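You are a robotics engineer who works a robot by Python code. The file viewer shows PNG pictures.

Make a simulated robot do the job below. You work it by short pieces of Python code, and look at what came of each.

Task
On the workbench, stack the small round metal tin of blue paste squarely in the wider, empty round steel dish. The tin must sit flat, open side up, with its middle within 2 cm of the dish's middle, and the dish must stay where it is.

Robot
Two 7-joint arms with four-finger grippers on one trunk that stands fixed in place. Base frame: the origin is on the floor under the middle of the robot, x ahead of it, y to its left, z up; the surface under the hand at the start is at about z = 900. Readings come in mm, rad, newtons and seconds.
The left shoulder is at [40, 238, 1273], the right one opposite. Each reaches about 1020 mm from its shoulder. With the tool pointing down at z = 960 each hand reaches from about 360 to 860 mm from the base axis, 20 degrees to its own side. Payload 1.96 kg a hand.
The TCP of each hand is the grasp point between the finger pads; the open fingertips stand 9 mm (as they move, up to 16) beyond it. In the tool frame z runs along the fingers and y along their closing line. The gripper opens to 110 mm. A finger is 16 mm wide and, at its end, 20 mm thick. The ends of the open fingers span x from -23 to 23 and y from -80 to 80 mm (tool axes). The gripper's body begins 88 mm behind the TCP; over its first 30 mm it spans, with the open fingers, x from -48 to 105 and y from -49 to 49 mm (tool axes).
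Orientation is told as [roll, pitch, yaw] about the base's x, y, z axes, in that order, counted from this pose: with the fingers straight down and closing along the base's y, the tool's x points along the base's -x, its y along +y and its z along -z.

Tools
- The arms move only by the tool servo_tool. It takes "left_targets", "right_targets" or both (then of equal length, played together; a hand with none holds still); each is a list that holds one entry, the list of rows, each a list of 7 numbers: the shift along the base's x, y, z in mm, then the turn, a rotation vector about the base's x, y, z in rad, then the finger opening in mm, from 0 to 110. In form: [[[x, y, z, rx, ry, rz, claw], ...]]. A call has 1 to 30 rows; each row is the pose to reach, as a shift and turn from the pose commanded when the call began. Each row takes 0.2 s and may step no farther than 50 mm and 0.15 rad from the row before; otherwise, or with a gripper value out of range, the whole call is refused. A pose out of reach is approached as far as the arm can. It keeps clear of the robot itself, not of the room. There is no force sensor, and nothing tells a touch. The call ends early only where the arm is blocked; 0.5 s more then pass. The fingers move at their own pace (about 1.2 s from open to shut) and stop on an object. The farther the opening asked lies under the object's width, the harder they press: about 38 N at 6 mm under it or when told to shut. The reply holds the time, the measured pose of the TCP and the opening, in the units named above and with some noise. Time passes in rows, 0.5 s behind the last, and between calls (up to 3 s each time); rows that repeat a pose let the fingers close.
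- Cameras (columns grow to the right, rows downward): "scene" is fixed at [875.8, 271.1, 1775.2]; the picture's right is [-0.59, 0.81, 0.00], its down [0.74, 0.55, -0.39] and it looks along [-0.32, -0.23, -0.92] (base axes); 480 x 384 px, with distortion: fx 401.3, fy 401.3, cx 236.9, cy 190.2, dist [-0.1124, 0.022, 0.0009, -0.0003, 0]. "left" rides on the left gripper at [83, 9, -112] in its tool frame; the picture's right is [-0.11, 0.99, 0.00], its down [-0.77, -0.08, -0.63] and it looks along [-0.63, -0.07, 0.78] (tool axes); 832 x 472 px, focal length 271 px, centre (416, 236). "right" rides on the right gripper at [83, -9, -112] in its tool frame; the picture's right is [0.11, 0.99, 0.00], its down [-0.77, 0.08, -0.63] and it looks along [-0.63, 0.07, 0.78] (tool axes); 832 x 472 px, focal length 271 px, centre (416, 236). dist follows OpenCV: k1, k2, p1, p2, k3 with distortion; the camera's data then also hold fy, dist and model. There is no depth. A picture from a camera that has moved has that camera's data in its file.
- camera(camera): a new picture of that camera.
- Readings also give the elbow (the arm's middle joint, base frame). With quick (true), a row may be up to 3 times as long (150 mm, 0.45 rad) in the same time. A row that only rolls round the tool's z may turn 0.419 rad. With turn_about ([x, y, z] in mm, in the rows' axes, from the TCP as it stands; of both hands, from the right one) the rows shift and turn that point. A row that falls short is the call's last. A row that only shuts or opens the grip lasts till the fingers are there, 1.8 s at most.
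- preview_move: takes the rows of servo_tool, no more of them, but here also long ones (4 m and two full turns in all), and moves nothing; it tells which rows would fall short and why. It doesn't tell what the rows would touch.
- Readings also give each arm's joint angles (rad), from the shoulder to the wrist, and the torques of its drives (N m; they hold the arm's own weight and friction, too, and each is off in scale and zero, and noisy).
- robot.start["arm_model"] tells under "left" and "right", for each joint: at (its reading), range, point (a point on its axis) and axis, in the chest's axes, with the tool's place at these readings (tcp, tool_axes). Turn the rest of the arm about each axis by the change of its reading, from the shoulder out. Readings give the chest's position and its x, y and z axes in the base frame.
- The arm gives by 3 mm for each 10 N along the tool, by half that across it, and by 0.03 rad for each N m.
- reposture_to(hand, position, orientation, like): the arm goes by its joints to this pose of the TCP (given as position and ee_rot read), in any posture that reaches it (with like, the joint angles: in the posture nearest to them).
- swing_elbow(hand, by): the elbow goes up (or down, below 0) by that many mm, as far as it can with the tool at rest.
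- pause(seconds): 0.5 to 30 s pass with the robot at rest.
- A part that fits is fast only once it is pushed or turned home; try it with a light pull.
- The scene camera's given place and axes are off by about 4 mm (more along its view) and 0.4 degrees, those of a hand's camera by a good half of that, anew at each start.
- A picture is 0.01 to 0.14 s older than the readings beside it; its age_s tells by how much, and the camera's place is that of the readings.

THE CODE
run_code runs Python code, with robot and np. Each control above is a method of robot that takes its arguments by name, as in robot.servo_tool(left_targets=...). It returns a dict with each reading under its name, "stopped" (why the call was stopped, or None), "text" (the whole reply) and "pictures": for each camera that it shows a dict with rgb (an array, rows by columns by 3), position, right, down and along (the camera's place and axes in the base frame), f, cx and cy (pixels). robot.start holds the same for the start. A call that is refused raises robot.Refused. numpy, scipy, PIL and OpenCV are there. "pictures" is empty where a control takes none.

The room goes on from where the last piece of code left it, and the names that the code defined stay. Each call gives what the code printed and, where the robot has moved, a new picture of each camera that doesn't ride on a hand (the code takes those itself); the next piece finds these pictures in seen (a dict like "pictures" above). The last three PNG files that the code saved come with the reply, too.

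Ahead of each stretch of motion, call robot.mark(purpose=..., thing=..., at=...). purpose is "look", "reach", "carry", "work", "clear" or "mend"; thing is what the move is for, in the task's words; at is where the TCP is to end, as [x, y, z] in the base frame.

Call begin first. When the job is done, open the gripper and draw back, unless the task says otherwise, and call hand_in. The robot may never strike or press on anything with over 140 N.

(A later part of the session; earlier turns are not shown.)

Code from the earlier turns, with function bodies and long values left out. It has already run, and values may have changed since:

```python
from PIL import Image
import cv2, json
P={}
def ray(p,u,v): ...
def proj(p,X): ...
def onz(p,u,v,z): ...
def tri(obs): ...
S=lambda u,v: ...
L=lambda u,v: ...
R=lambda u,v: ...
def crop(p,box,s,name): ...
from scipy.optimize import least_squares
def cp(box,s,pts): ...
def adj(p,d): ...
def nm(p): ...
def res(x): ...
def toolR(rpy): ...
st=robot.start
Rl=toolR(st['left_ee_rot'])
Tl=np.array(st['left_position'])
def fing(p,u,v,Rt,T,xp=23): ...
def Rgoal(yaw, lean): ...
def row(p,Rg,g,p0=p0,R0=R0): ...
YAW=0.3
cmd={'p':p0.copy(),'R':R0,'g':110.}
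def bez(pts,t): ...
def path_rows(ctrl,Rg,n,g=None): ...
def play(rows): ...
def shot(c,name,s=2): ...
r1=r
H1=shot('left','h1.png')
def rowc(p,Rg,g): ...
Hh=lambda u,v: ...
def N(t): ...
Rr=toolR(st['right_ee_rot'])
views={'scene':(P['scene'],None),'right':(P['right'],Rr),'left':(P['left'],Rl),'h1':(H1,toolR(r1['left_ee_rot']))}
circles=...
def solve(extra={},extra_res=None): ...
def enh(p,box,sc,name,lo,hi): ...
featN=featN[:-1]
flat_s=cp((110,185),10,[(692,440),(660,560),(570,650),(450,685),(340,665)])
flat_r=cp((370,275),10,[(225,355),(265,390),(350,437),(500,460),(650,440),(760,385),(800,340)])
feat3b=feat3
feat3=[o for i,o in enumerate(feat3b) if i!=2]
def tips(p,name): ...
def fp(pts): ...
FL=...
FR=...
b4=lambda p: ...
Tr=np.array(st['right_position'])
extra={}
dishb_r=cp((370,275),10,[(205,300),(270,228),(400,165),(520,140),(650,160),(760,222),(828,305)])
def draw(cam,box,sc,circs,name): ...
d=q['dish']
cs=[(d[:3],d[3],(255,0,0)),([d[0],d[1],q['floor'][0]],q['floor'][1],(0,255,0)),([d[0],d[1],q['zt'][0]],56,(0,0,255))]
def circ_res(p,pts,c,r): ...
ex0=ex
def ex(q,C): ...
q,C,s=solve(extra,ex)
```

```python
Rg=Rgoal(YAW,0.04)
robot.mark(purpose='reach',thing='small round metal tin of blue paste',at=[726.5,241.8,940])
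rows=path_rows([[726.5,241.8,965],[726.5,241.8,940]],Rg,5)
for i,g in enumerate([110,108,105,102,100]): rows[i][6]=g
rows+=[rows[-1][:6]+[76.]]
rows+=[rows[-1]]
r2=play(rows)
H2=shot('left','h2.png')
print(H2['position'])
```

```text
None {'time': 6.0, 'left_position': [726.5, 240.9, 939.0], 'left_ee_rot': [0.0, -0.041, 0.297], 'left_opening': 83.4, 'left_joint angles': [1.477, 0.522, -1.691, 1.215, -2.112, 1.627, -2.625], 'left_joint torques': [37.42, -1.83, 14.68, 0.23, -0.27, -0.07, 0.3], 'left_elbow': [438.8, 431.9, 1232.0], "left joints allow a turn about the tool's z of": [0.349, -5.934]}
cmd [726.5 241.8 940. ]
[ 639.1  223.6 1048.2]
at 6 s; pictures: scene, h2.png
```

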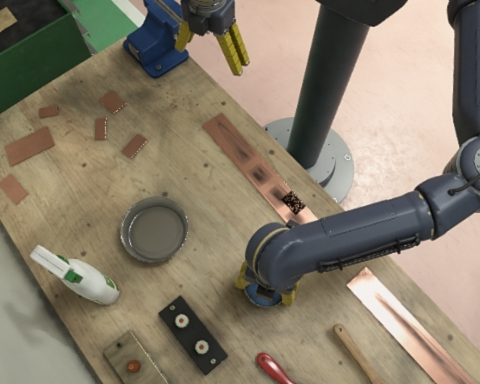

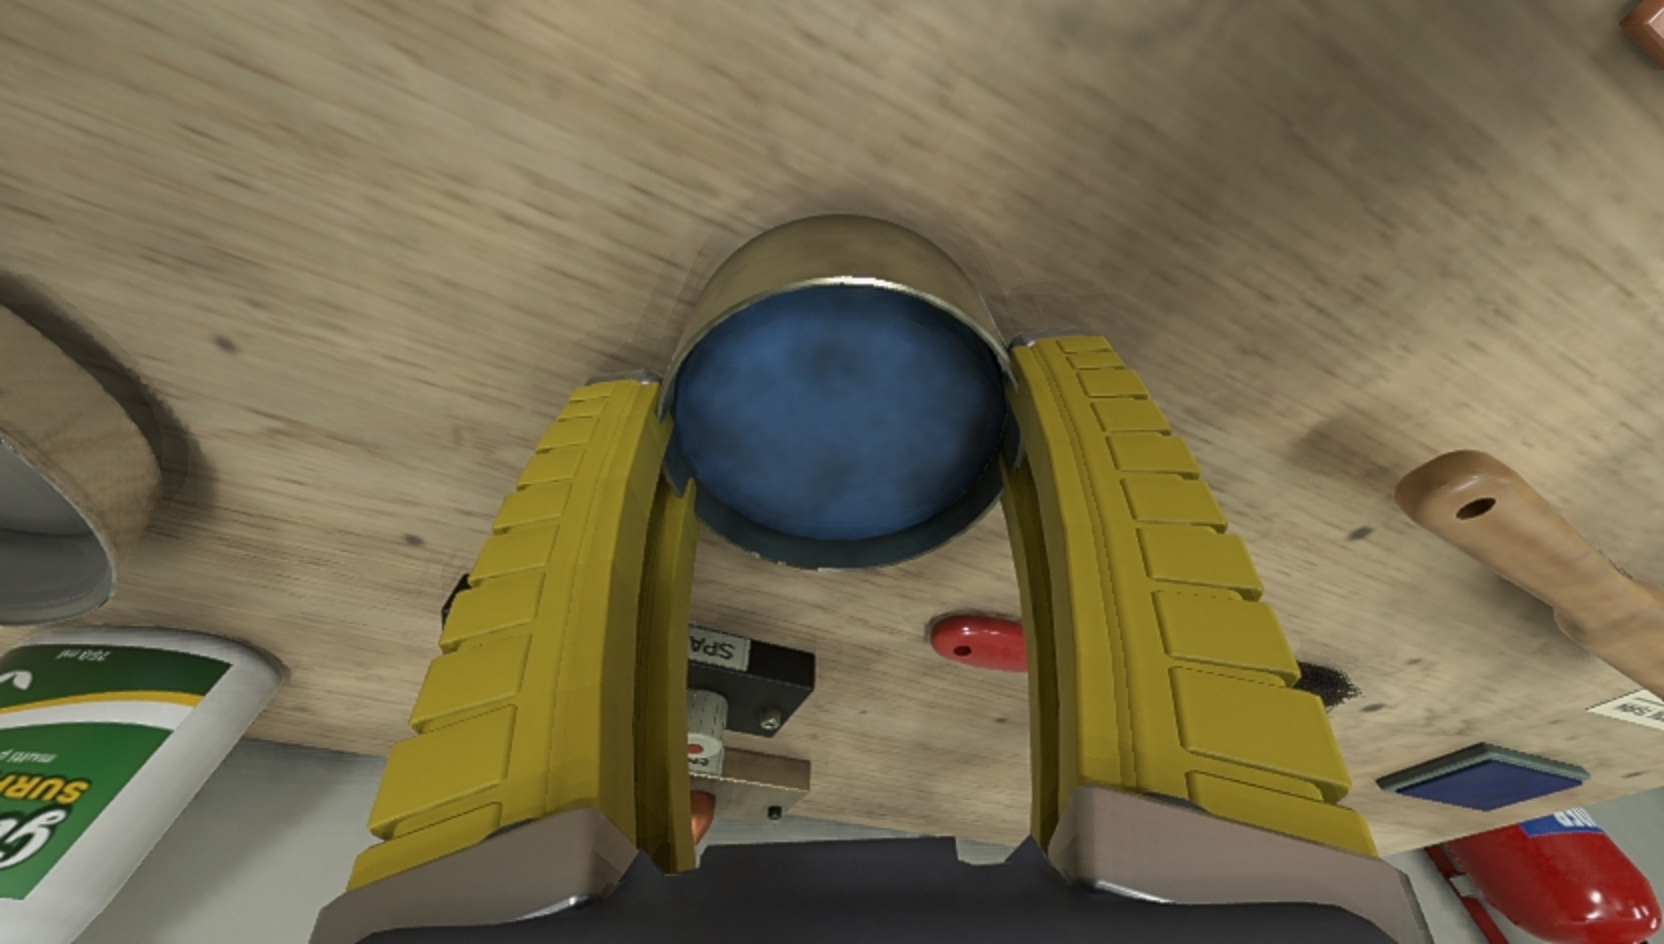

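```python
crop(H2,(280,95,570,300),5,'a.png')
R2=toolR(r2['left_ee_rot'])
off=Rl.T@(P['left']['position']-Tl); print(off, views['h1'][1].T@(H1['position']-np.array(r1['left_position'])),R2.T@(H2['position']-np.array(r2['left_position'])))
def camL(p,Rt): return adj(p,np.r_[Rt@q['mount'][:3],Rt@q['mount'][3:]])
c2=camL(H2,R2);T2=np.array(r2['left_position'])
for u,v in [(657,383),(583,385),(590,376),(645,371),(1013,347),(1107,337),(1088,334),(1025,338)]:
    print((u,v),np.round(fing(c2,(u+.5)/2-.5,(v+.5)/2-.5,R2,T2,22),1))
```

```text
[  84.2151    7.4459 -113.1158] [  84.2268    9.6292 -113.4063] [  84.086     9.0353 -112.7413]
(657, 383) [ 22.  -39.3   2. ]
(583, 385) [ 22.  -58.1   4.6]
(590, 376) [ 22.  -58.    8.9]
(645, 371) [ 22.  -44.    8.7]
(1013, 347) [22.  42.5  2.7]
(1107, 337) [22.  63.1  3.1]
(1088, 334) [22.  59.8  5.4]
(1025, 338) [22.  46.1  6.5]
at 6 s; pictures: a.png
```

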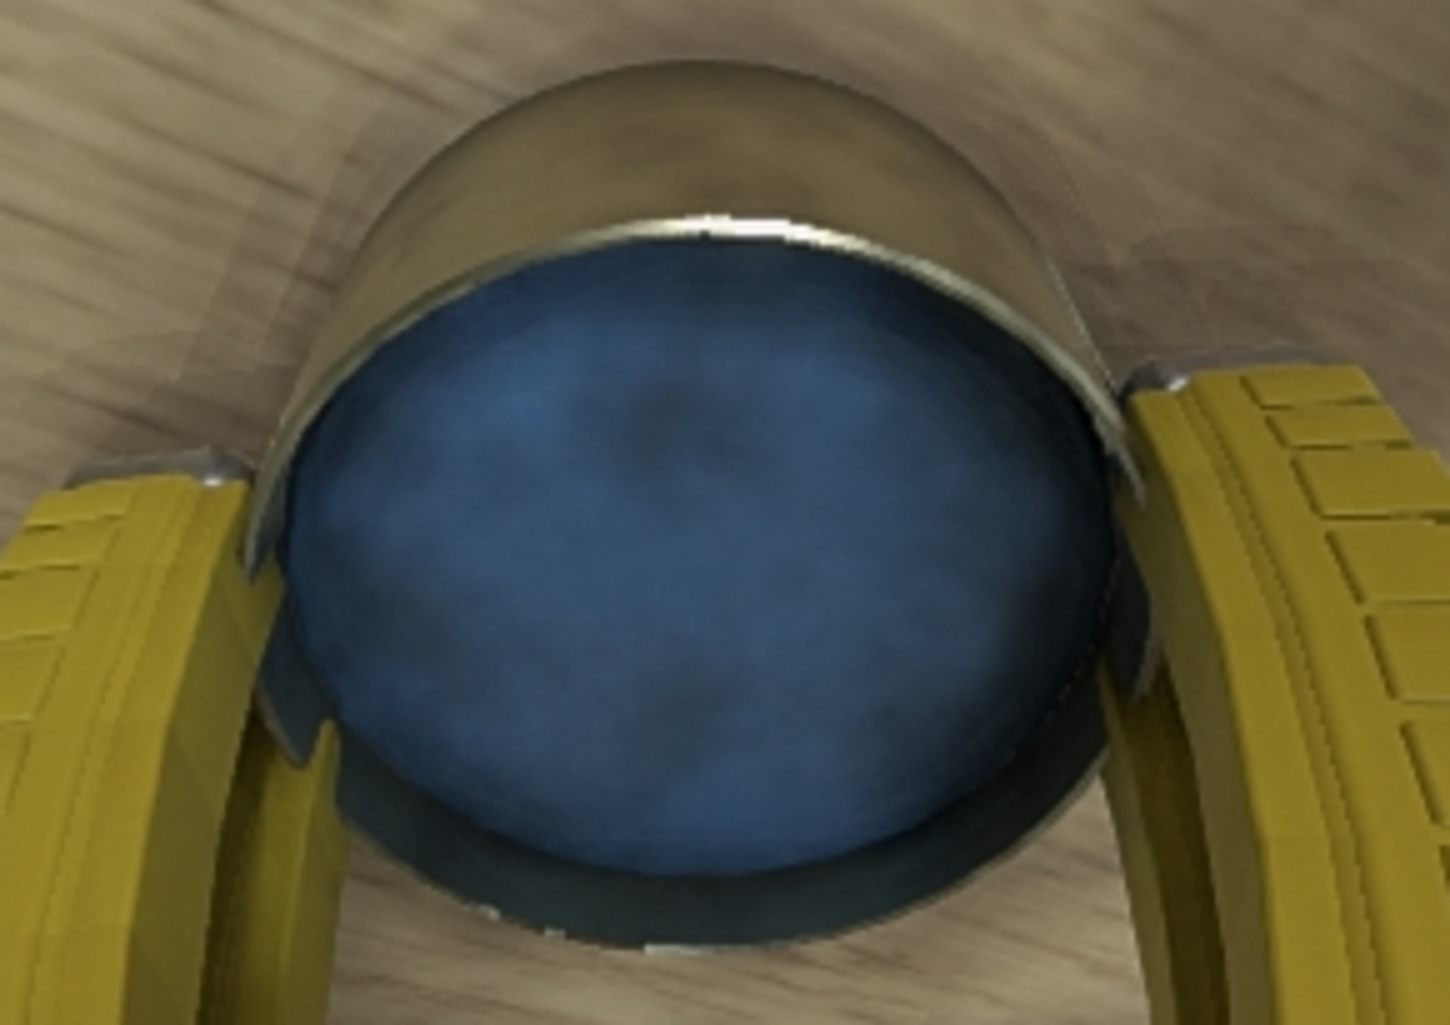

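```python
tin_h2=cp((280,95),5,[(720,214),(600,228),(480,272),(370,345),(290,440),(255,530),(345,820),(430,880),(550,935),(680,952),(850,930),(980,870),(1090,778),(1140,480),(1090,390),(990,298),(860,237)])
tin_h2b=cp((280,95),5,[(700,60),(600,73),(500,115),(420,178),(360,258),(800,75),(900,120),(980,185),(1035,255)])
f=lambda x:np.r_[circ_res(c2,tin_h2,x[:3],x[3]),circ_res(c2,tin_h2b,[x[0],x[1],x[4]],x[3]-.43),(x[3]-44.6)/.1]
s2=least_squares(f,[726,241,942,44.6,901]);print(s2.x,np.round(s2.fun,1)); print('tin rim centre - TCP',s2.x[:3]-T2)
robot.mark(purpose='carry',thing='small round metal tin of blue paste',at=[773,-26,995])
rows=path_rows([[726.5,241.8,1030],[773,-26,1050],[773,-26,995]],Rg,15)
print(robot.preview_move(left_targets=[rows])['text'])
r3=play(rows)
H3=shot('left','h3.png'); R3=shot('right','r3.png')
```

```text
[726.7013 242.4759 941.0082  44.6001 898.7769] [ 1.7  0.9 -0.4 -1.1 -1.1 -1.1  0.4 -0.1  1.1  0.7  0.4 -0.5 -0.  -0.9 -0.6  0.1  1.1  0.5  0.4  0.1  0.1  0.7 -0.1 -0.9 -0.8  0.4  0. ]
tin rim centre - TCP [0.2013 1.5759 2.0082]
every row is in reach
None {'time': 9.4, 'left_position': [771.5, -28.3, 994.9], 'left_ee_rot': [0.0, -0.041, 0.297], 'left_opening': 83.4, 'left_joint angles': [1.539, -0.105, -1.712, 0.576, -2.039, 1.737, -2.697], 'left_joint torques': [39.73, -2.03, 9.71, -0.94, -0.2, -0.15, 0.49], 'left_elbow': [474.2, 160.2, 1255.1], "left joints allow a turn about the tool's z of": [0.349, -5.76]}
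cmd [773. -26. 995.]
at 9 s; pictures: scene, h3.png, r3.png
```

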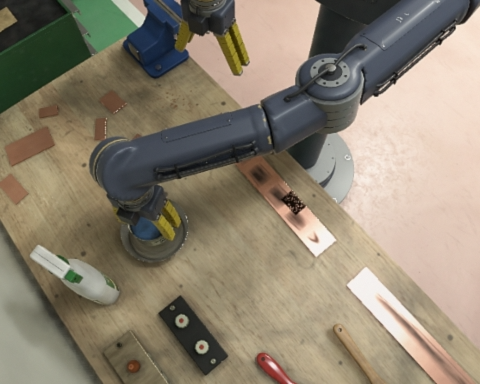

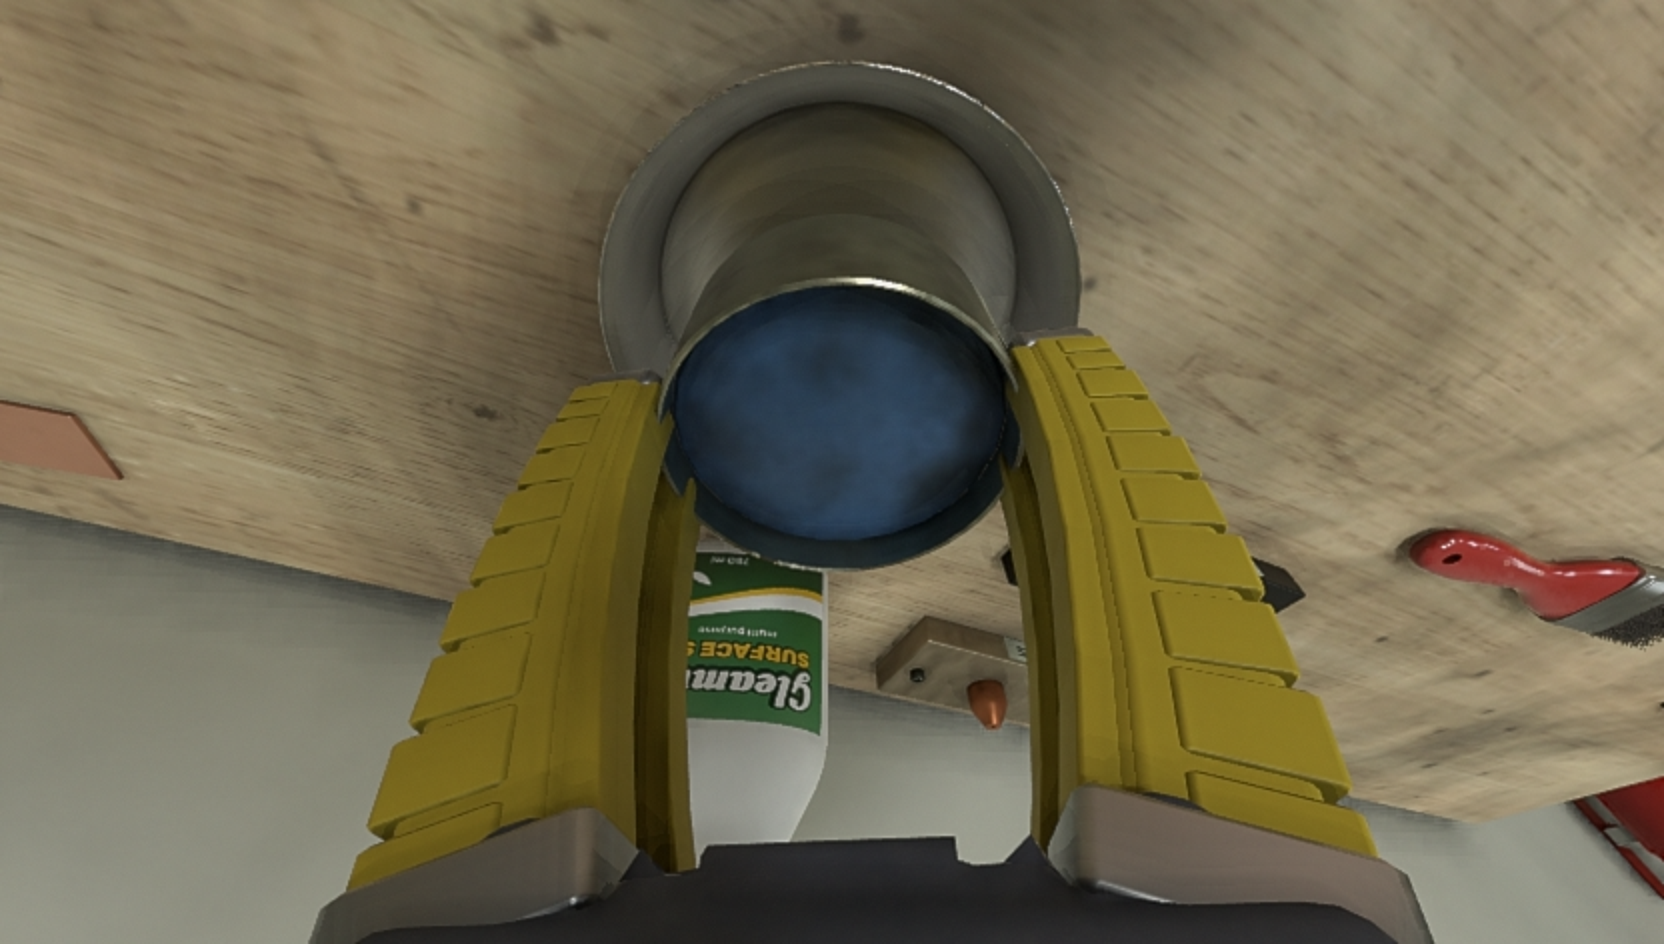

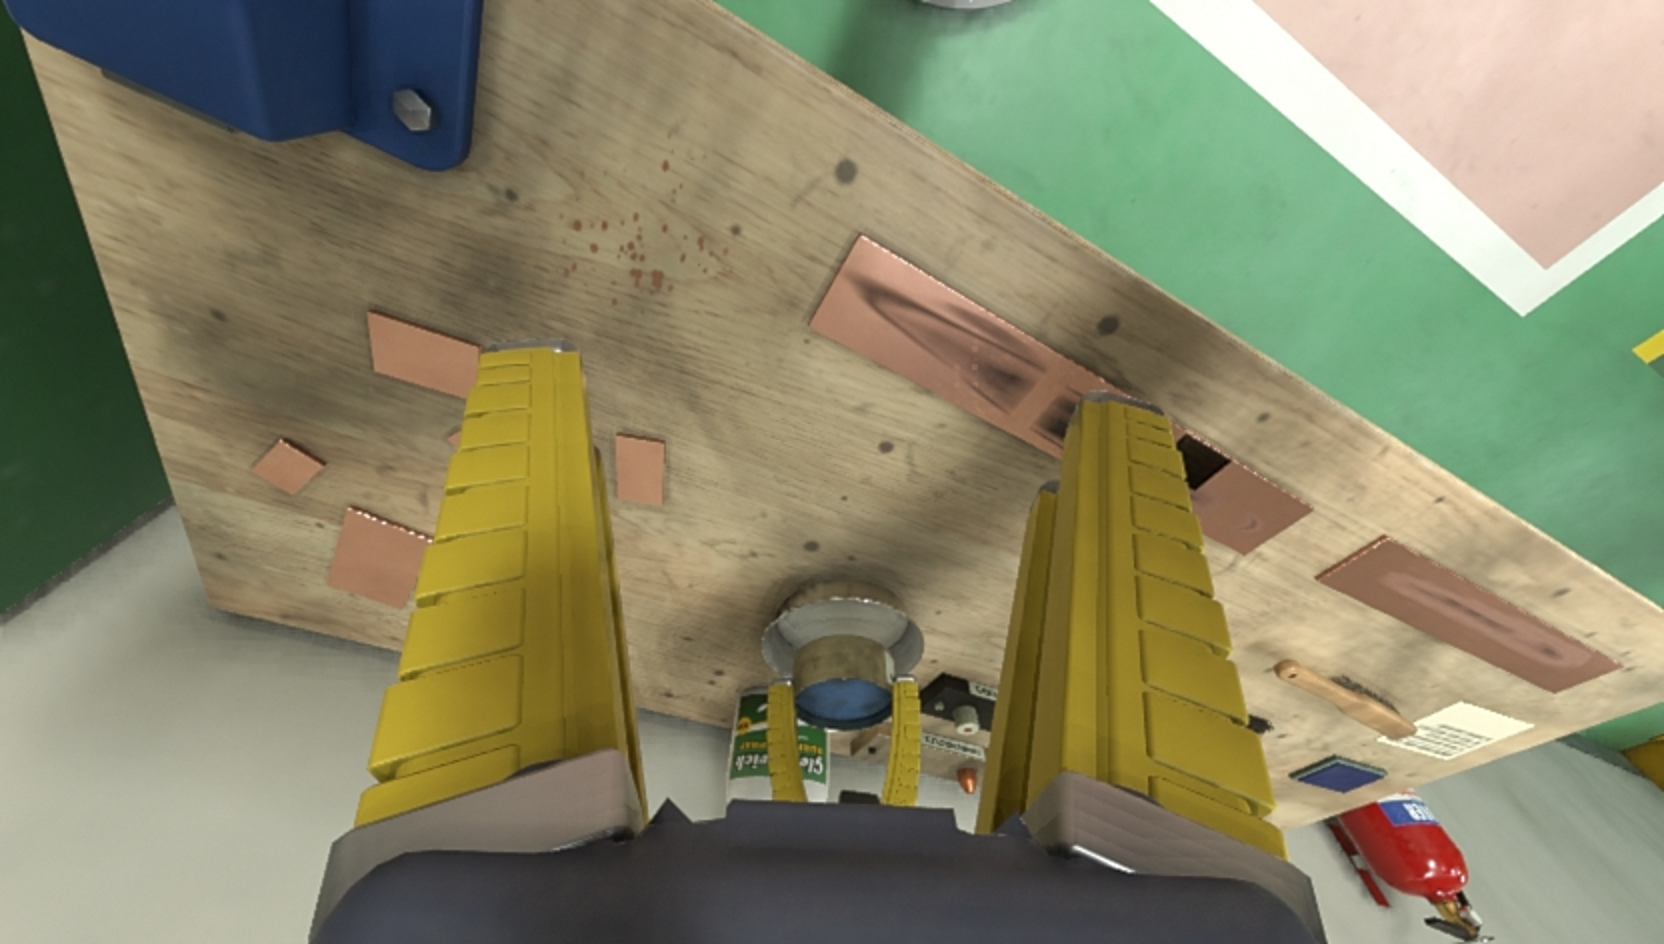

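```python
crop(H3,(285,15,555,215),5,'a.png'); crop(R3,(370,275,475,385),10,'b.png')
```

```text
at 9 s; pictures: a.png, b.png
```

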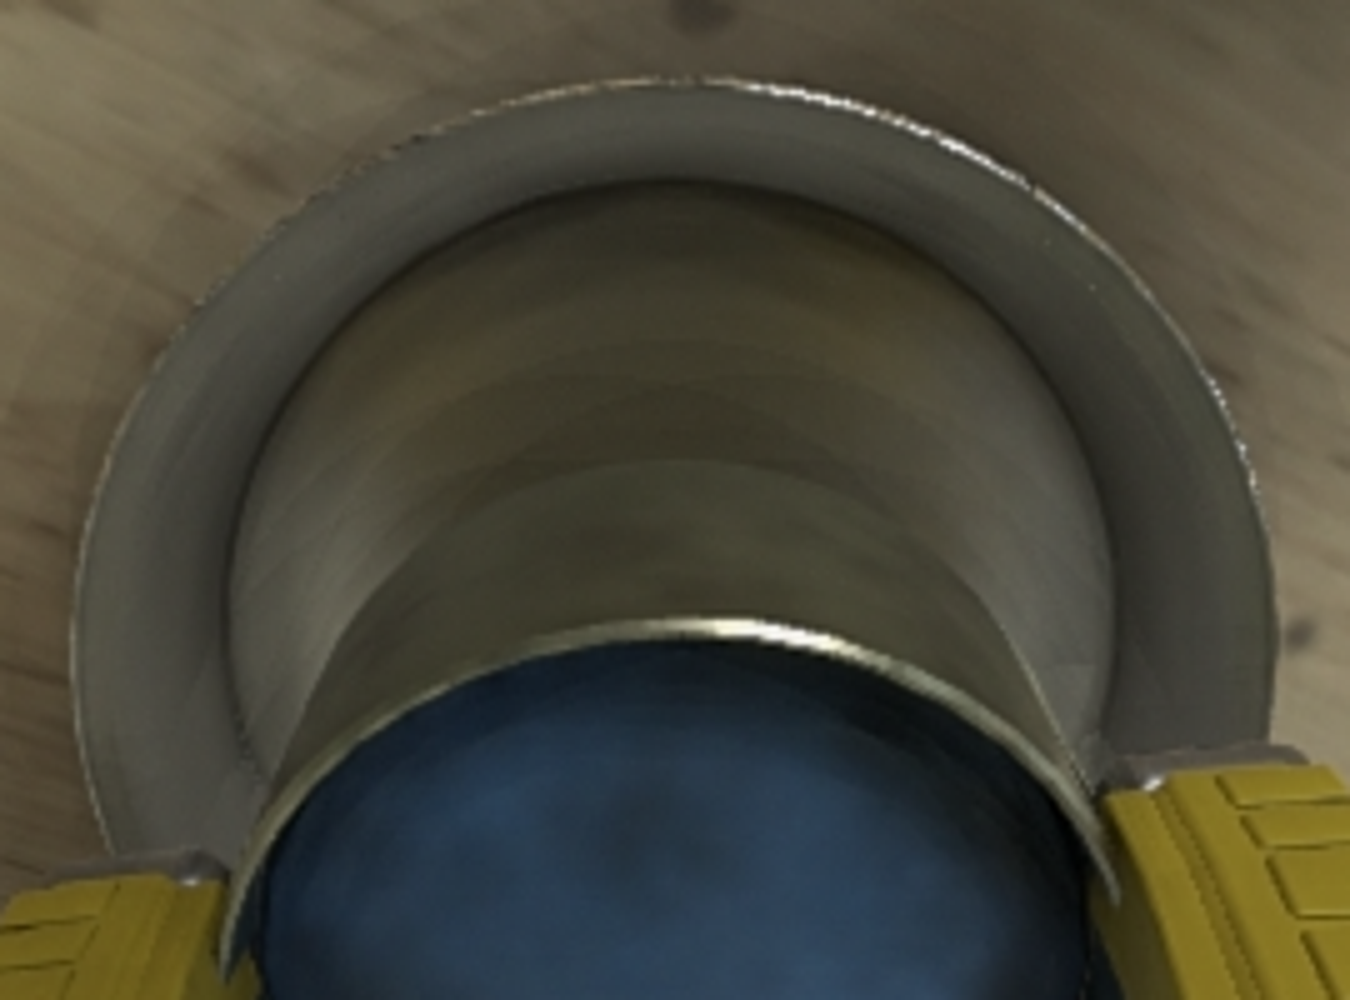

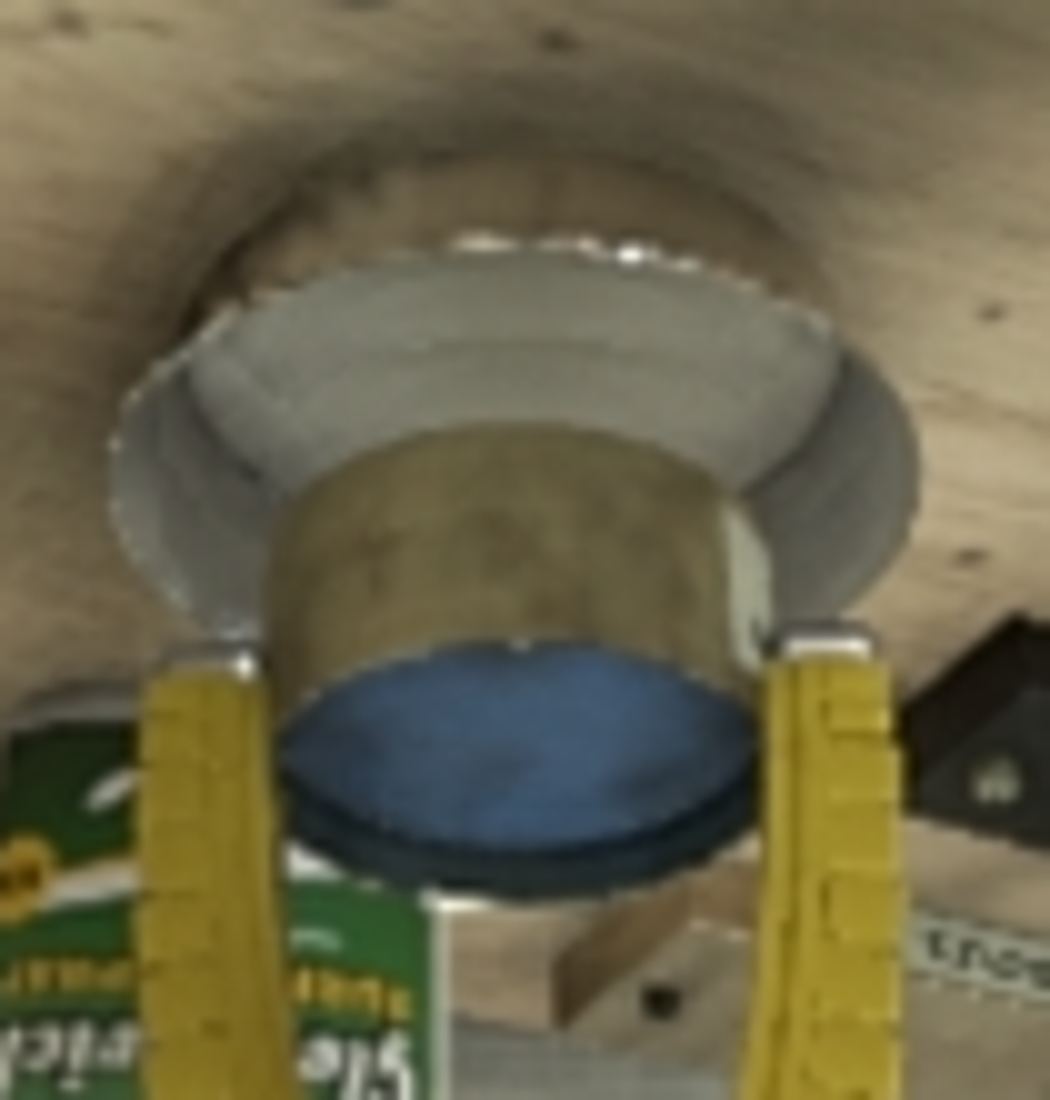

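```python
dish_h3=cp((285,15),5,[(108,850),(80,740),(70,640),(85,520),(125,410),(195,305),(300,205),(420,132),(560,88),(700,75),(830,95),(950,138),(1070,212),(1160,305),(1230,420),(1270,550),(1279,660),(1272,735)])
dishf_h3=cp((285,15),5,[(240,735),(224,640),(232,530),(270,410),(340,310),(440,232),(550,188),(670,176),(800,193),(920,245),(1020,335),(1085,445),(1116,570),(1112,690)])
R3t=toolR(r3['left_ee_rot']);T3=np.array(r3['left_position'])
views['h3']=(H3,R3t)
circles+=[('h3',dish_h3,'dish',.6),('h3',dishf_h3,'floor',.7)]
featN[2].append(('h3',(540+.5)/2-.5,(29+.5)/2-.5)); featN[9].append(('h3',(485+.5)/2-.5,(411+.5)/2-.5)); featN[10].append(('h3',285+1298/5,15+633/5))
q,C,s=solve(extra,ex)
c3=C['h3']
f=lambda x:np.r_[circ_res(c3,tin_h2,x[:3],x[3]),(x[3]-44.6)/.05]
s3=least_squares(f,[773,-26,996,44.6]);print('tin rim',s3.x,'TCP',T3)
tin_r3=cp((370,275),10,[(520,640),(400,660),(300,710),(280,790),(370,870),(520,900),(650,880),(750,810),(740,700),(640,655)])
tin_r3b=cp((370,275),10,[(520,420),(400,440),(310,480),(640,445),(720,490)])
f=lambda x:np.r_[circ_res(c3,tin_h2,x[:3],x[3]),circ_res(C['right'],tin_r3,x[:3],x[3]),circ_res(C['right'],tin_r3b,[x[0],x[1],x[4]],x[3]-.4),(x[3]-44.6)/.2]
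s3=least_squares(f,[773,-26,996,44.6,956]);print('tin both cams',s3.x,np.round(s3.fun,1))
print('offset to dish',q['dish'][:2]-s3.x[:2])
```

```text
scene [-0.998   2.3554 11.389   0.007  -0.0047  0.0041] +- [3.2151 3.0081 3.4677 0.0033 0.0038 0.002 ]
right [-3.1152 -0.1745  1.5863  0.0003 -0.0009  0.0006] +- [1.6717 0.4855 2.7191 0.0011 0.0015 0.0012]
mount [-3.1127 -0.5531  3.2975 -0.0004 -0.0009  0.0003] +- [1.6437 0.2922 2.7212 0.0013 0.0024 0.0014]
zt [902.2941] +- [2.8767]
tin [726.6404 241.4877 943.1439  44.5763] +- [1.7318 0.8451 2.9149 0.2278]
tinb [44.0523] +- [0.372]
dish [773.4645 -25.7976 944.0023  74.8571] +- [1.6972 0.6813 2.8477 0.2609]
floor [914.6455  63.7686] +- [2.9055 0.2579]
base [912.2773  62.6279] +- [3.3319 1.5734]
jleft [-0.4368  0.1606  0.8972 -0.0001 -0.0002  0.0014] +- [0.6375 0.5684 0.7599 0.0015 0.0017 0.0016]
jh1 [ 0.6449 -1.1043 -0.4922  0.0005  0.0006  0.0004] +- [0.6614 0.8548 0.62   0.0017 0.0018 0.0017]
jh3 [-0.2482 -0.7437 -0.4254 -0.0012  0.     -0.0015] +- [0.5663 0.6884 0.6385 0.0022 0.0019 0.0025]
rms 3.6588769166484654 max 47.308030958410356
tin rim [772.9462 -25.8795 997.6833  44.6   ] TCP [771.5 -28.3 994.9]
tin both cams [772.8616 -25.924  997.7413  44.5261 958.0666] [ 1.7  1.  -0.3 -0.9 -0.9 -0.9  0.7  0.2  1.3  0.9  0.5 -0.4 -0.1 -1.  -0.7  0.1  1.1 -0.3 -0.6 -0.6 -1.6 -0.9 -0.3 -0.6 -2.  -0.7 -0.6  0.3  0.2
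  0.9 -0.5 -0.9 -0.4]
offset to dish [0.6029 0.1264]
at 9 s; pictures: none, as the robot has not moved
```

```python
robot.mark(purpose='carry',thing='small round metal tin of blue paste',at=[773.5,-26,950.5])
rows=[[.5*e,0,-44.5*e,0,0,0,76.] for e in (.12,.36,.62,.81,.92,.975,1.)]
r4=play(rows)
H4=shot('left','h4.png'); R4=shot('right','r4.png'); crop(R4,(370,275,475,385),10,'b.png')
print(H4['position']-H3['position'])
```

```text
None {'time': 11.0, 'left_position': [773.3, -27.3, 953.5], 'left_ee_rot': [0.0, -0.041, 0.297], 'left_opening': 83.4, 'left_joint angles': [1.478, -0.133, -1.717, 0.506, -2.039, 1.676, -2.705], 'left_joint torques': [37.31, -3.87, 8.2, -0.77, 0.01, -0.05, 0.39], 'left_elbow': [473.3, 146.0, 1226.3], "left joints allow a turn about the tool's z of": [0.175, -5.76]}
cmd [773.5 -26.  950.5]
[  0.6  -1.2 -41.9]
at 11 s; pictures: scene, h4.png, r4.png, b.png
```

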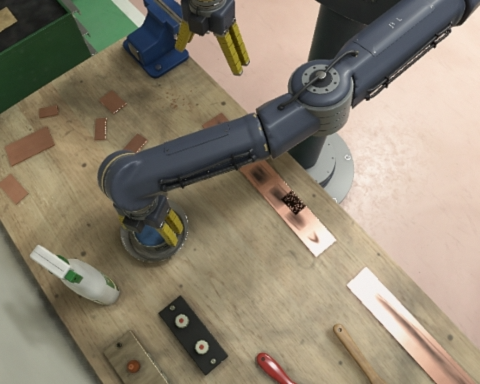

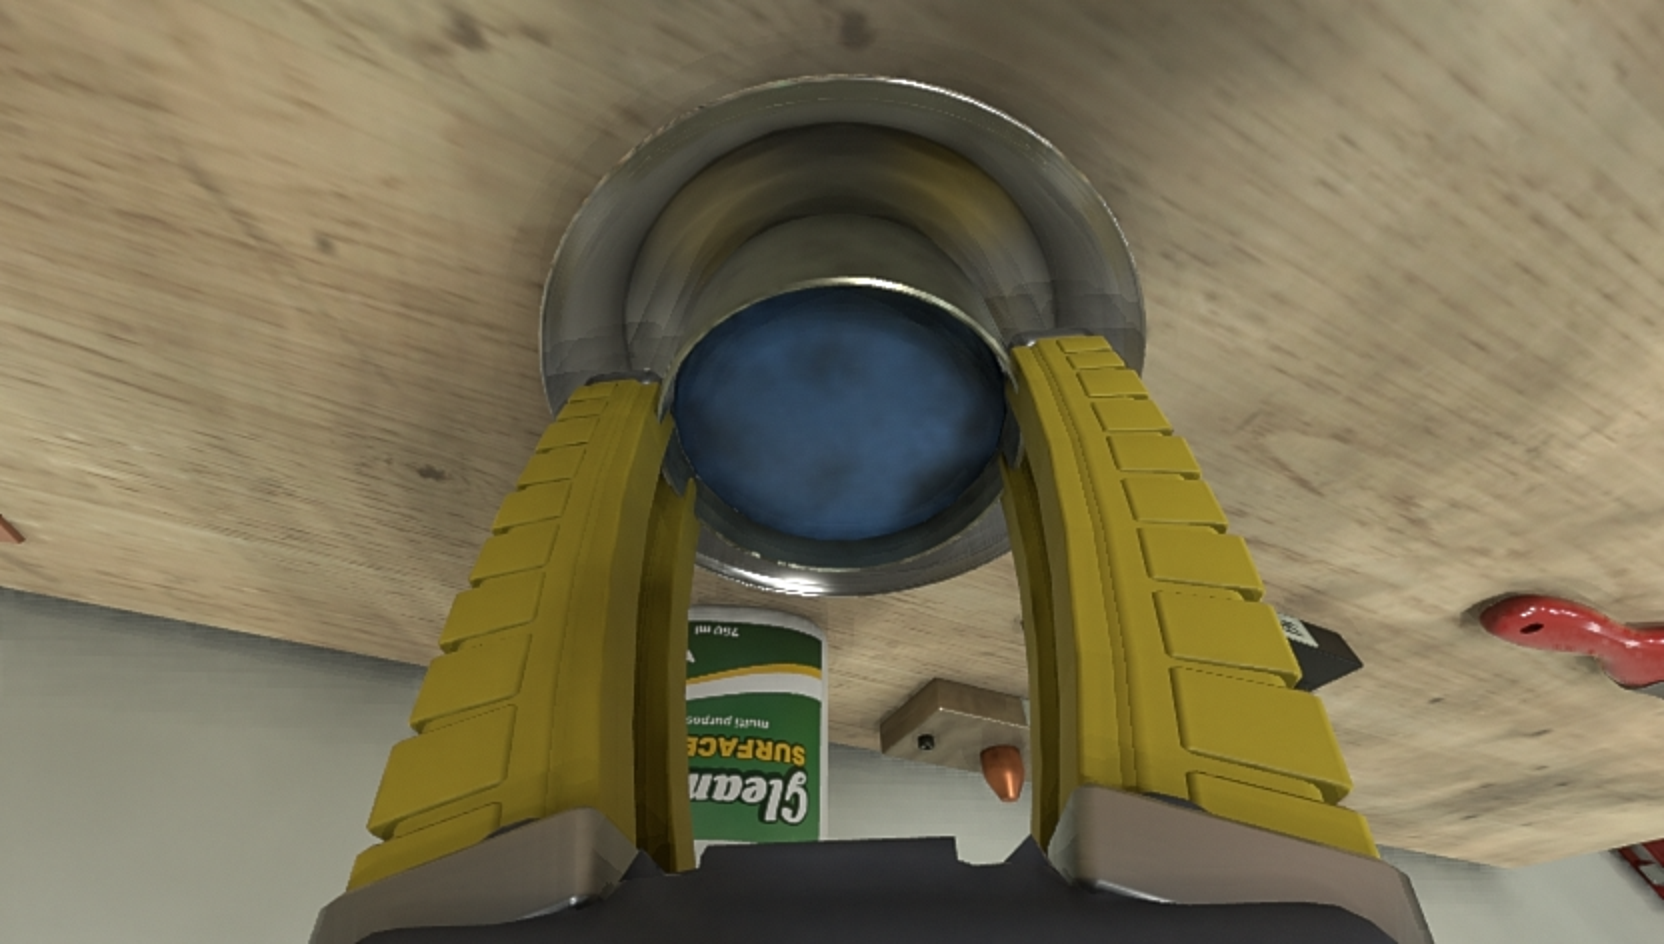

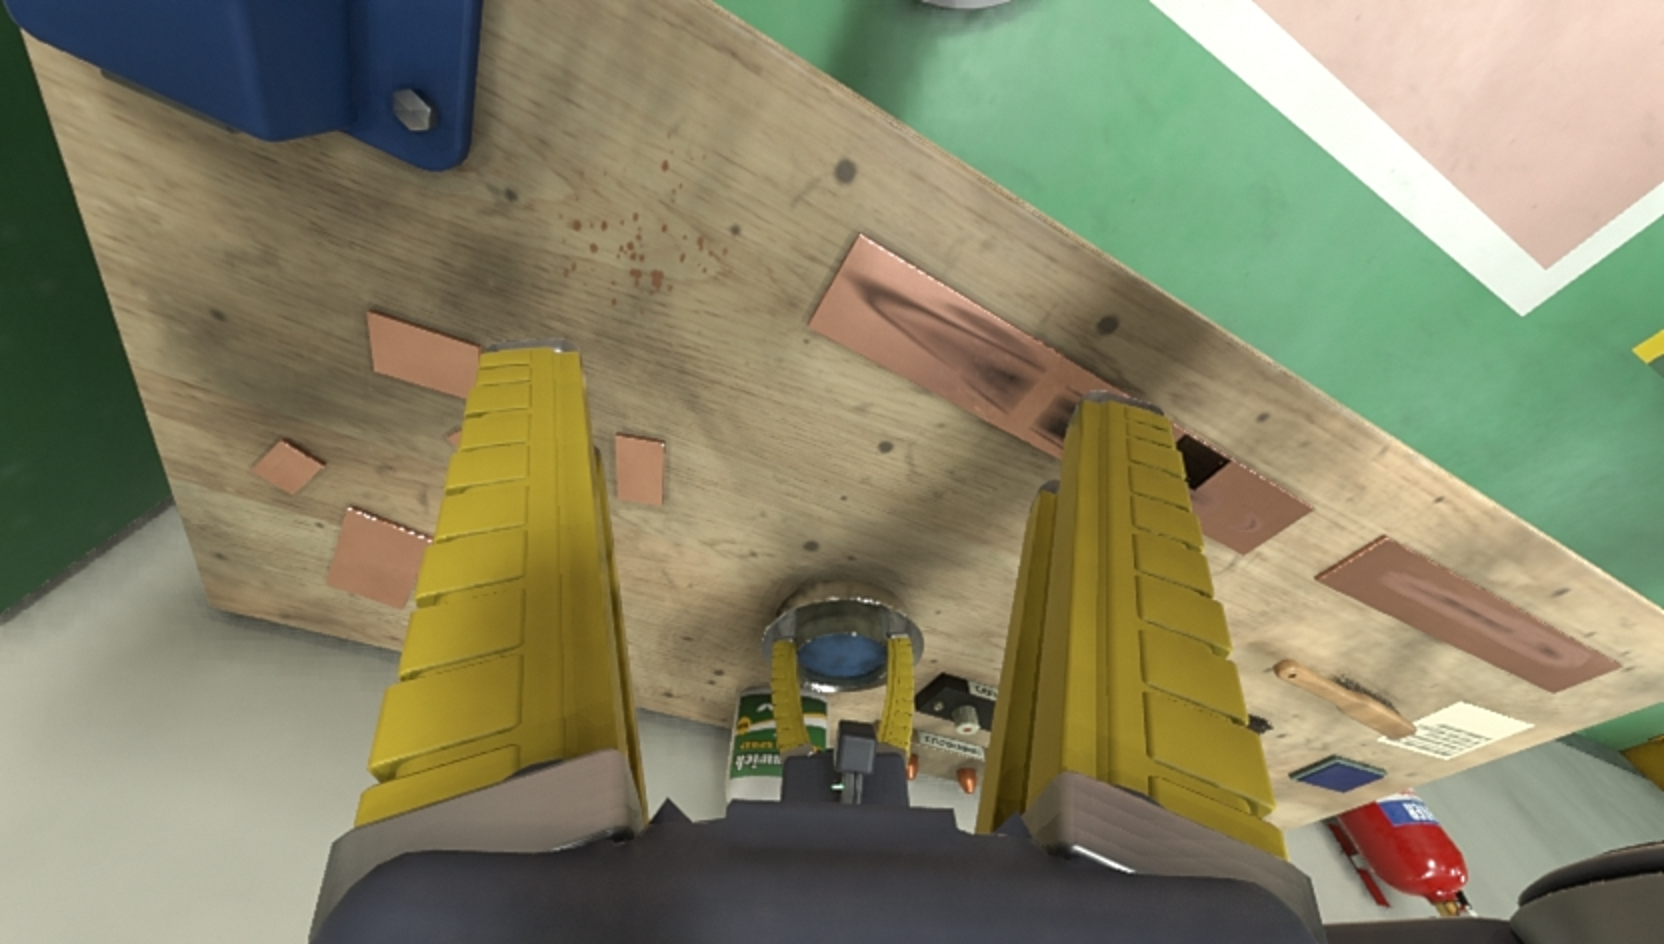

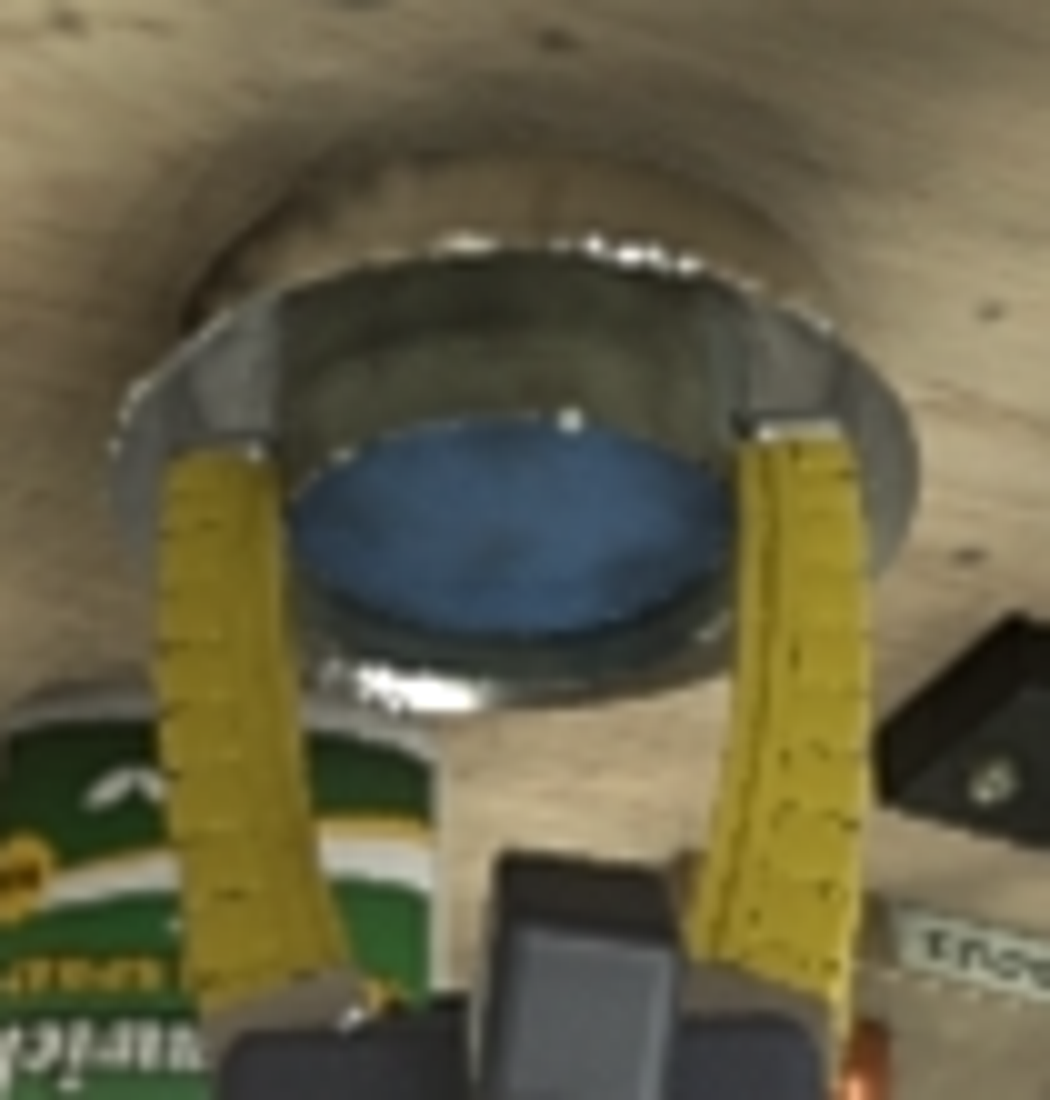

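```python
R4t=toolR(r4['left_ee_rot'])
ps=[robot.camera(camera='left')['pictures']['left'] for i in range(4)]
for p in ps: print(p['position']-R4t@[84.2,9,-113.1])
H4b=ps[-1]
# shift of tin in the hand, sub-pixel
def sh(a,b,box):
    A=cv2.cvtColor(a['rgb'],cv2.COLOR_RGB2GRAY)[box[1]:box[3],box[0]:box[2]].astype(np.float32);B=cv2.cvtColor(b['rgb'],cv2.COLOR_RGB2GRAY)[box[1]:box[3],box[0]:box[2]].astype(np.float32)
    return np.round(cv2.findTransformECC(A,B,np.eye(2,3,dtype=np.float32),cv2.MOTION_TRANSLATION)[1][:,2],2)
for box in [(380,135,460,165),(385,255,460,278),(520,180,590,260),(260,200,320,270)]: print(box,sh(H2,H3,box),sh(H3,H4b,box))
crop(H4b,(260,25,585,310),4,'a.png')
```

```text
[773.9127 -27.8286 953.3463]
[773.9127 -27.8286 953.3463]
[773.9127 -27.8286 953.3463]
[773.9127 -27.8286 953.3463]
(380, 135, 460, 165) [3.16 0.47] [-0.58  0.02]
(385, 255, 460, 278) [-1.95  0.37] [ 0.07 -0.6 ]
(520, 180, 590, 260) [0.12 0.19] [0.37 0.67]
(260, 200, 320, 270) [ 0.83 -0.51] [0.2  0.13]
at 11 s; pictures: a.png
```

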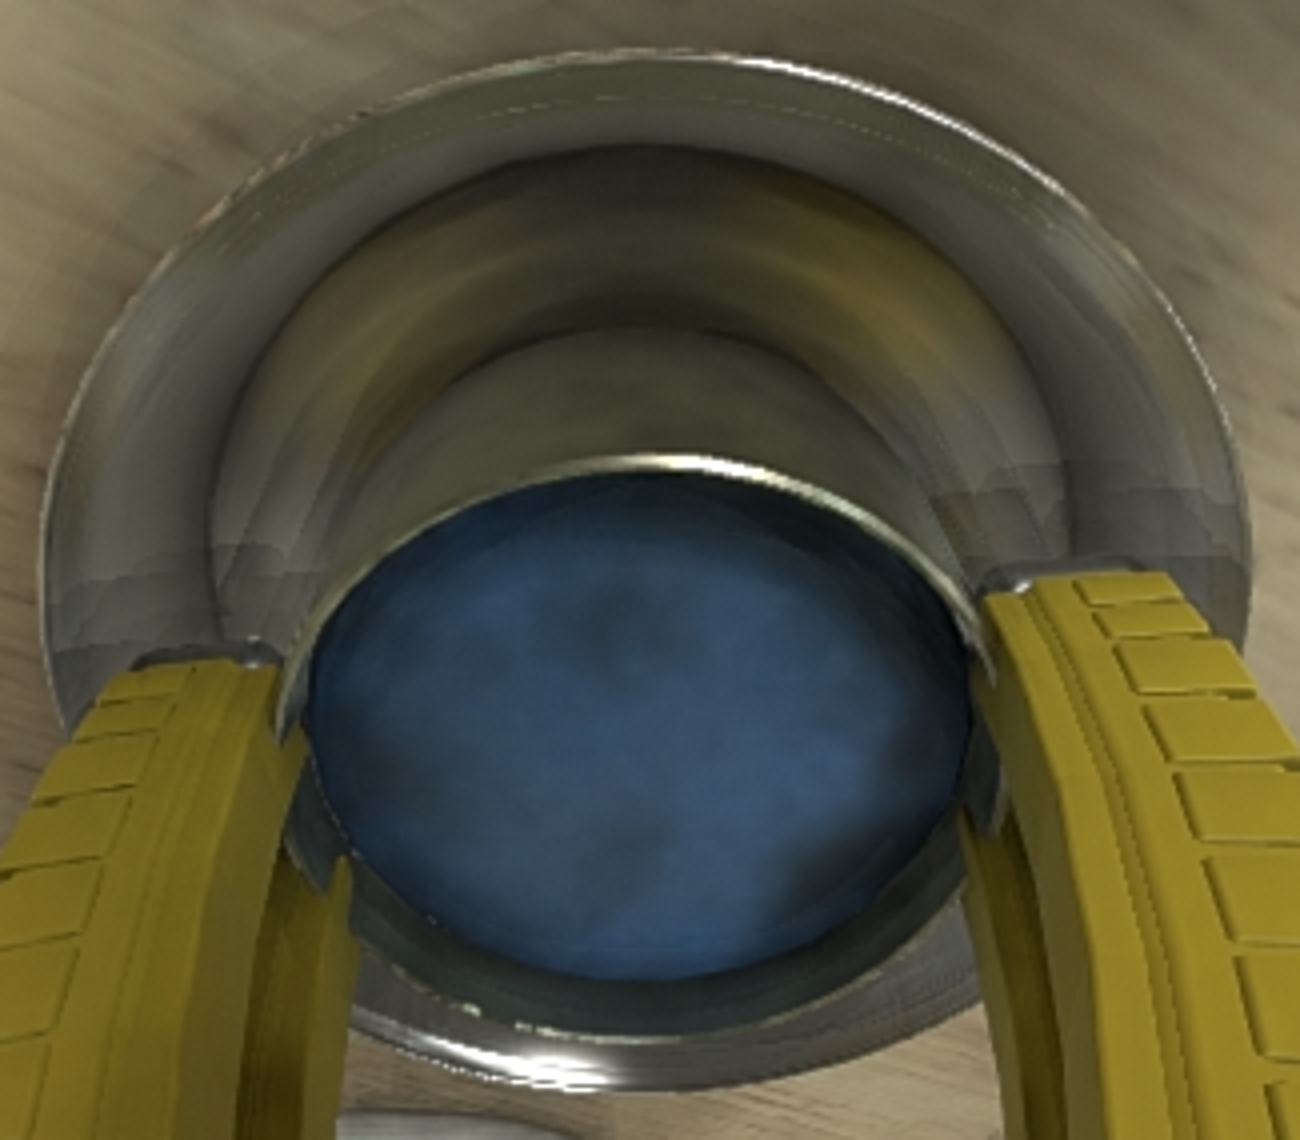

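```python
bx=(260,25)
dish_h4=cp(bx,4,[(62,730),(42,600),(45,500),(75,390),(130,295),(210,208),(320,128),(470,70),(640,47),(790,60),(920,103),(1040,172),(1140,265),(1210,375),(1247,500),(1252,600),(975,1003),(850,1062),(700,1090),(560,1087),(430,1058),(358,1025)])
dishf_h4=cp(bx,4,[(212,600),(213,500),(240,395),(300,300),(390,218),(510,163),(640,143),(770,160),(890,213),(990,305),(1050,410),(1070,510)])
tinb_h4=cp(bx,4,[(640,326),(560,336),(480,368),(420,415),(720,336),(800,367),(860,420)])
c4=camL(H4b,R4t)
f=lambda x:np.r_[circ_res(c4,dish_h4,x[:3],74.86),circ_res(c4,dishf_h4,[x[0],x[1],x[3]],63.8)]
sd=least_squares(f,[773,-26,944,914]);print('dish',sd.x,np.round(sd.fun,1))
f=lambda x:np.r_[circ_res(c4,tin_h2,x[:3],44.58),circ_res(c4,tinb_h4,[x[0],x[1],x[3]],44.1)]
stn=least_squares(f,[773,-26,955,914]);print('tin',stn.x,np.round(stn.fun,1))
```

```text
dish [772.9671 -26.0459 944.5708 914.7348] [ 0.7 -0.8 -0.1  0.7  0.7  0.6  1.2  0.7  0.5  0.7  0.  -0.2  0.   0.2  0.3  0.8 -0.   1.   0.4 -0.  -0.5 -1.7  0.1 -1.  -0.8 -1.1 -0.7 -0.9 -0.8
 -0.8 -0.7 -1.1 -0.7 -0.7]
tin [773.7069 -26.1029 956.2311 912.3488] [ 1.7  1.  -0.3 -0.9 -1.  -1.   0.5  0.   1.2  0.8  0.4 -0.5 -0.1 -1.1 -0.7  0.1  1.1 -0.1 -0.   0.2  0.2 -0.1  0.3 -0.7]
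at 11 s; pictures: none, as the robot has not moved
```

```python
robot.mark(purpose='clear',thing='small round metal tin of blue paste',at=[650,110,1090])
rows=[[0,0,2.,0,0,0,76.],[0,0,2.,0,0,0,95.],[0,0,2.,0,0,0,95.],[0,0,7.,0,0,0,95.],[0,0,19.,0,0,0,95.]]
ctrl=[np.array([0,0,19.]),np.array([0,0,100.]),np.array([-50,50,135.]),np.array([650,110,1090.])-cmd['p']]
for t,g in zip((.08,.19,.32,.46,.6,.73,.85,.94,.985,1.),(95,100,105,110,110,110,110,110,110,110)):
    rows.append([float(v) for v in np.r_[bez(ctrl,t),0,0,0,g]])
print(np.round(np.linalg.norm(np.diff(np.array(rows)[:,:3],axis=0),axis=1)))
pv=robot.preview_move(left_targets=[rows])['text'];print(pv)
if 'every row' in pv:
    r5=play(rows)
    H5=shot('left','h5.png'); R5=shot('right','r5.png'); S5=shot('scene','s5.png',3)
```

```text
[ 0.  0.  5. 12. 19. 24. 26. 29. 32. 33. 34. 28. 15.  5.]
every row is in reach
None {'time': 15.6, 'left_position': [649.4, 109.6, 1091.1], 'left_ee_rot': [-0.003, -0.042, 0.304], 'left_opening': 110.0, 'left_joint angles': [1.684, 0.438, -1.634, 1.531, -2.108, 1.881, -2.349], 'left_joint torques': [33.3, -2.65, 14.9, -0.3, -0.28, -0.07, 0.4], 'left_elbow': [454.2, 396.9, 1316.4], "left joints allow a turn about the tool's z of": [0.698, -5.76]}
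cmd [ 650.  110. 1090.]
at 16 s; pictures: scene, h5.png, r5.png, s5.png
```

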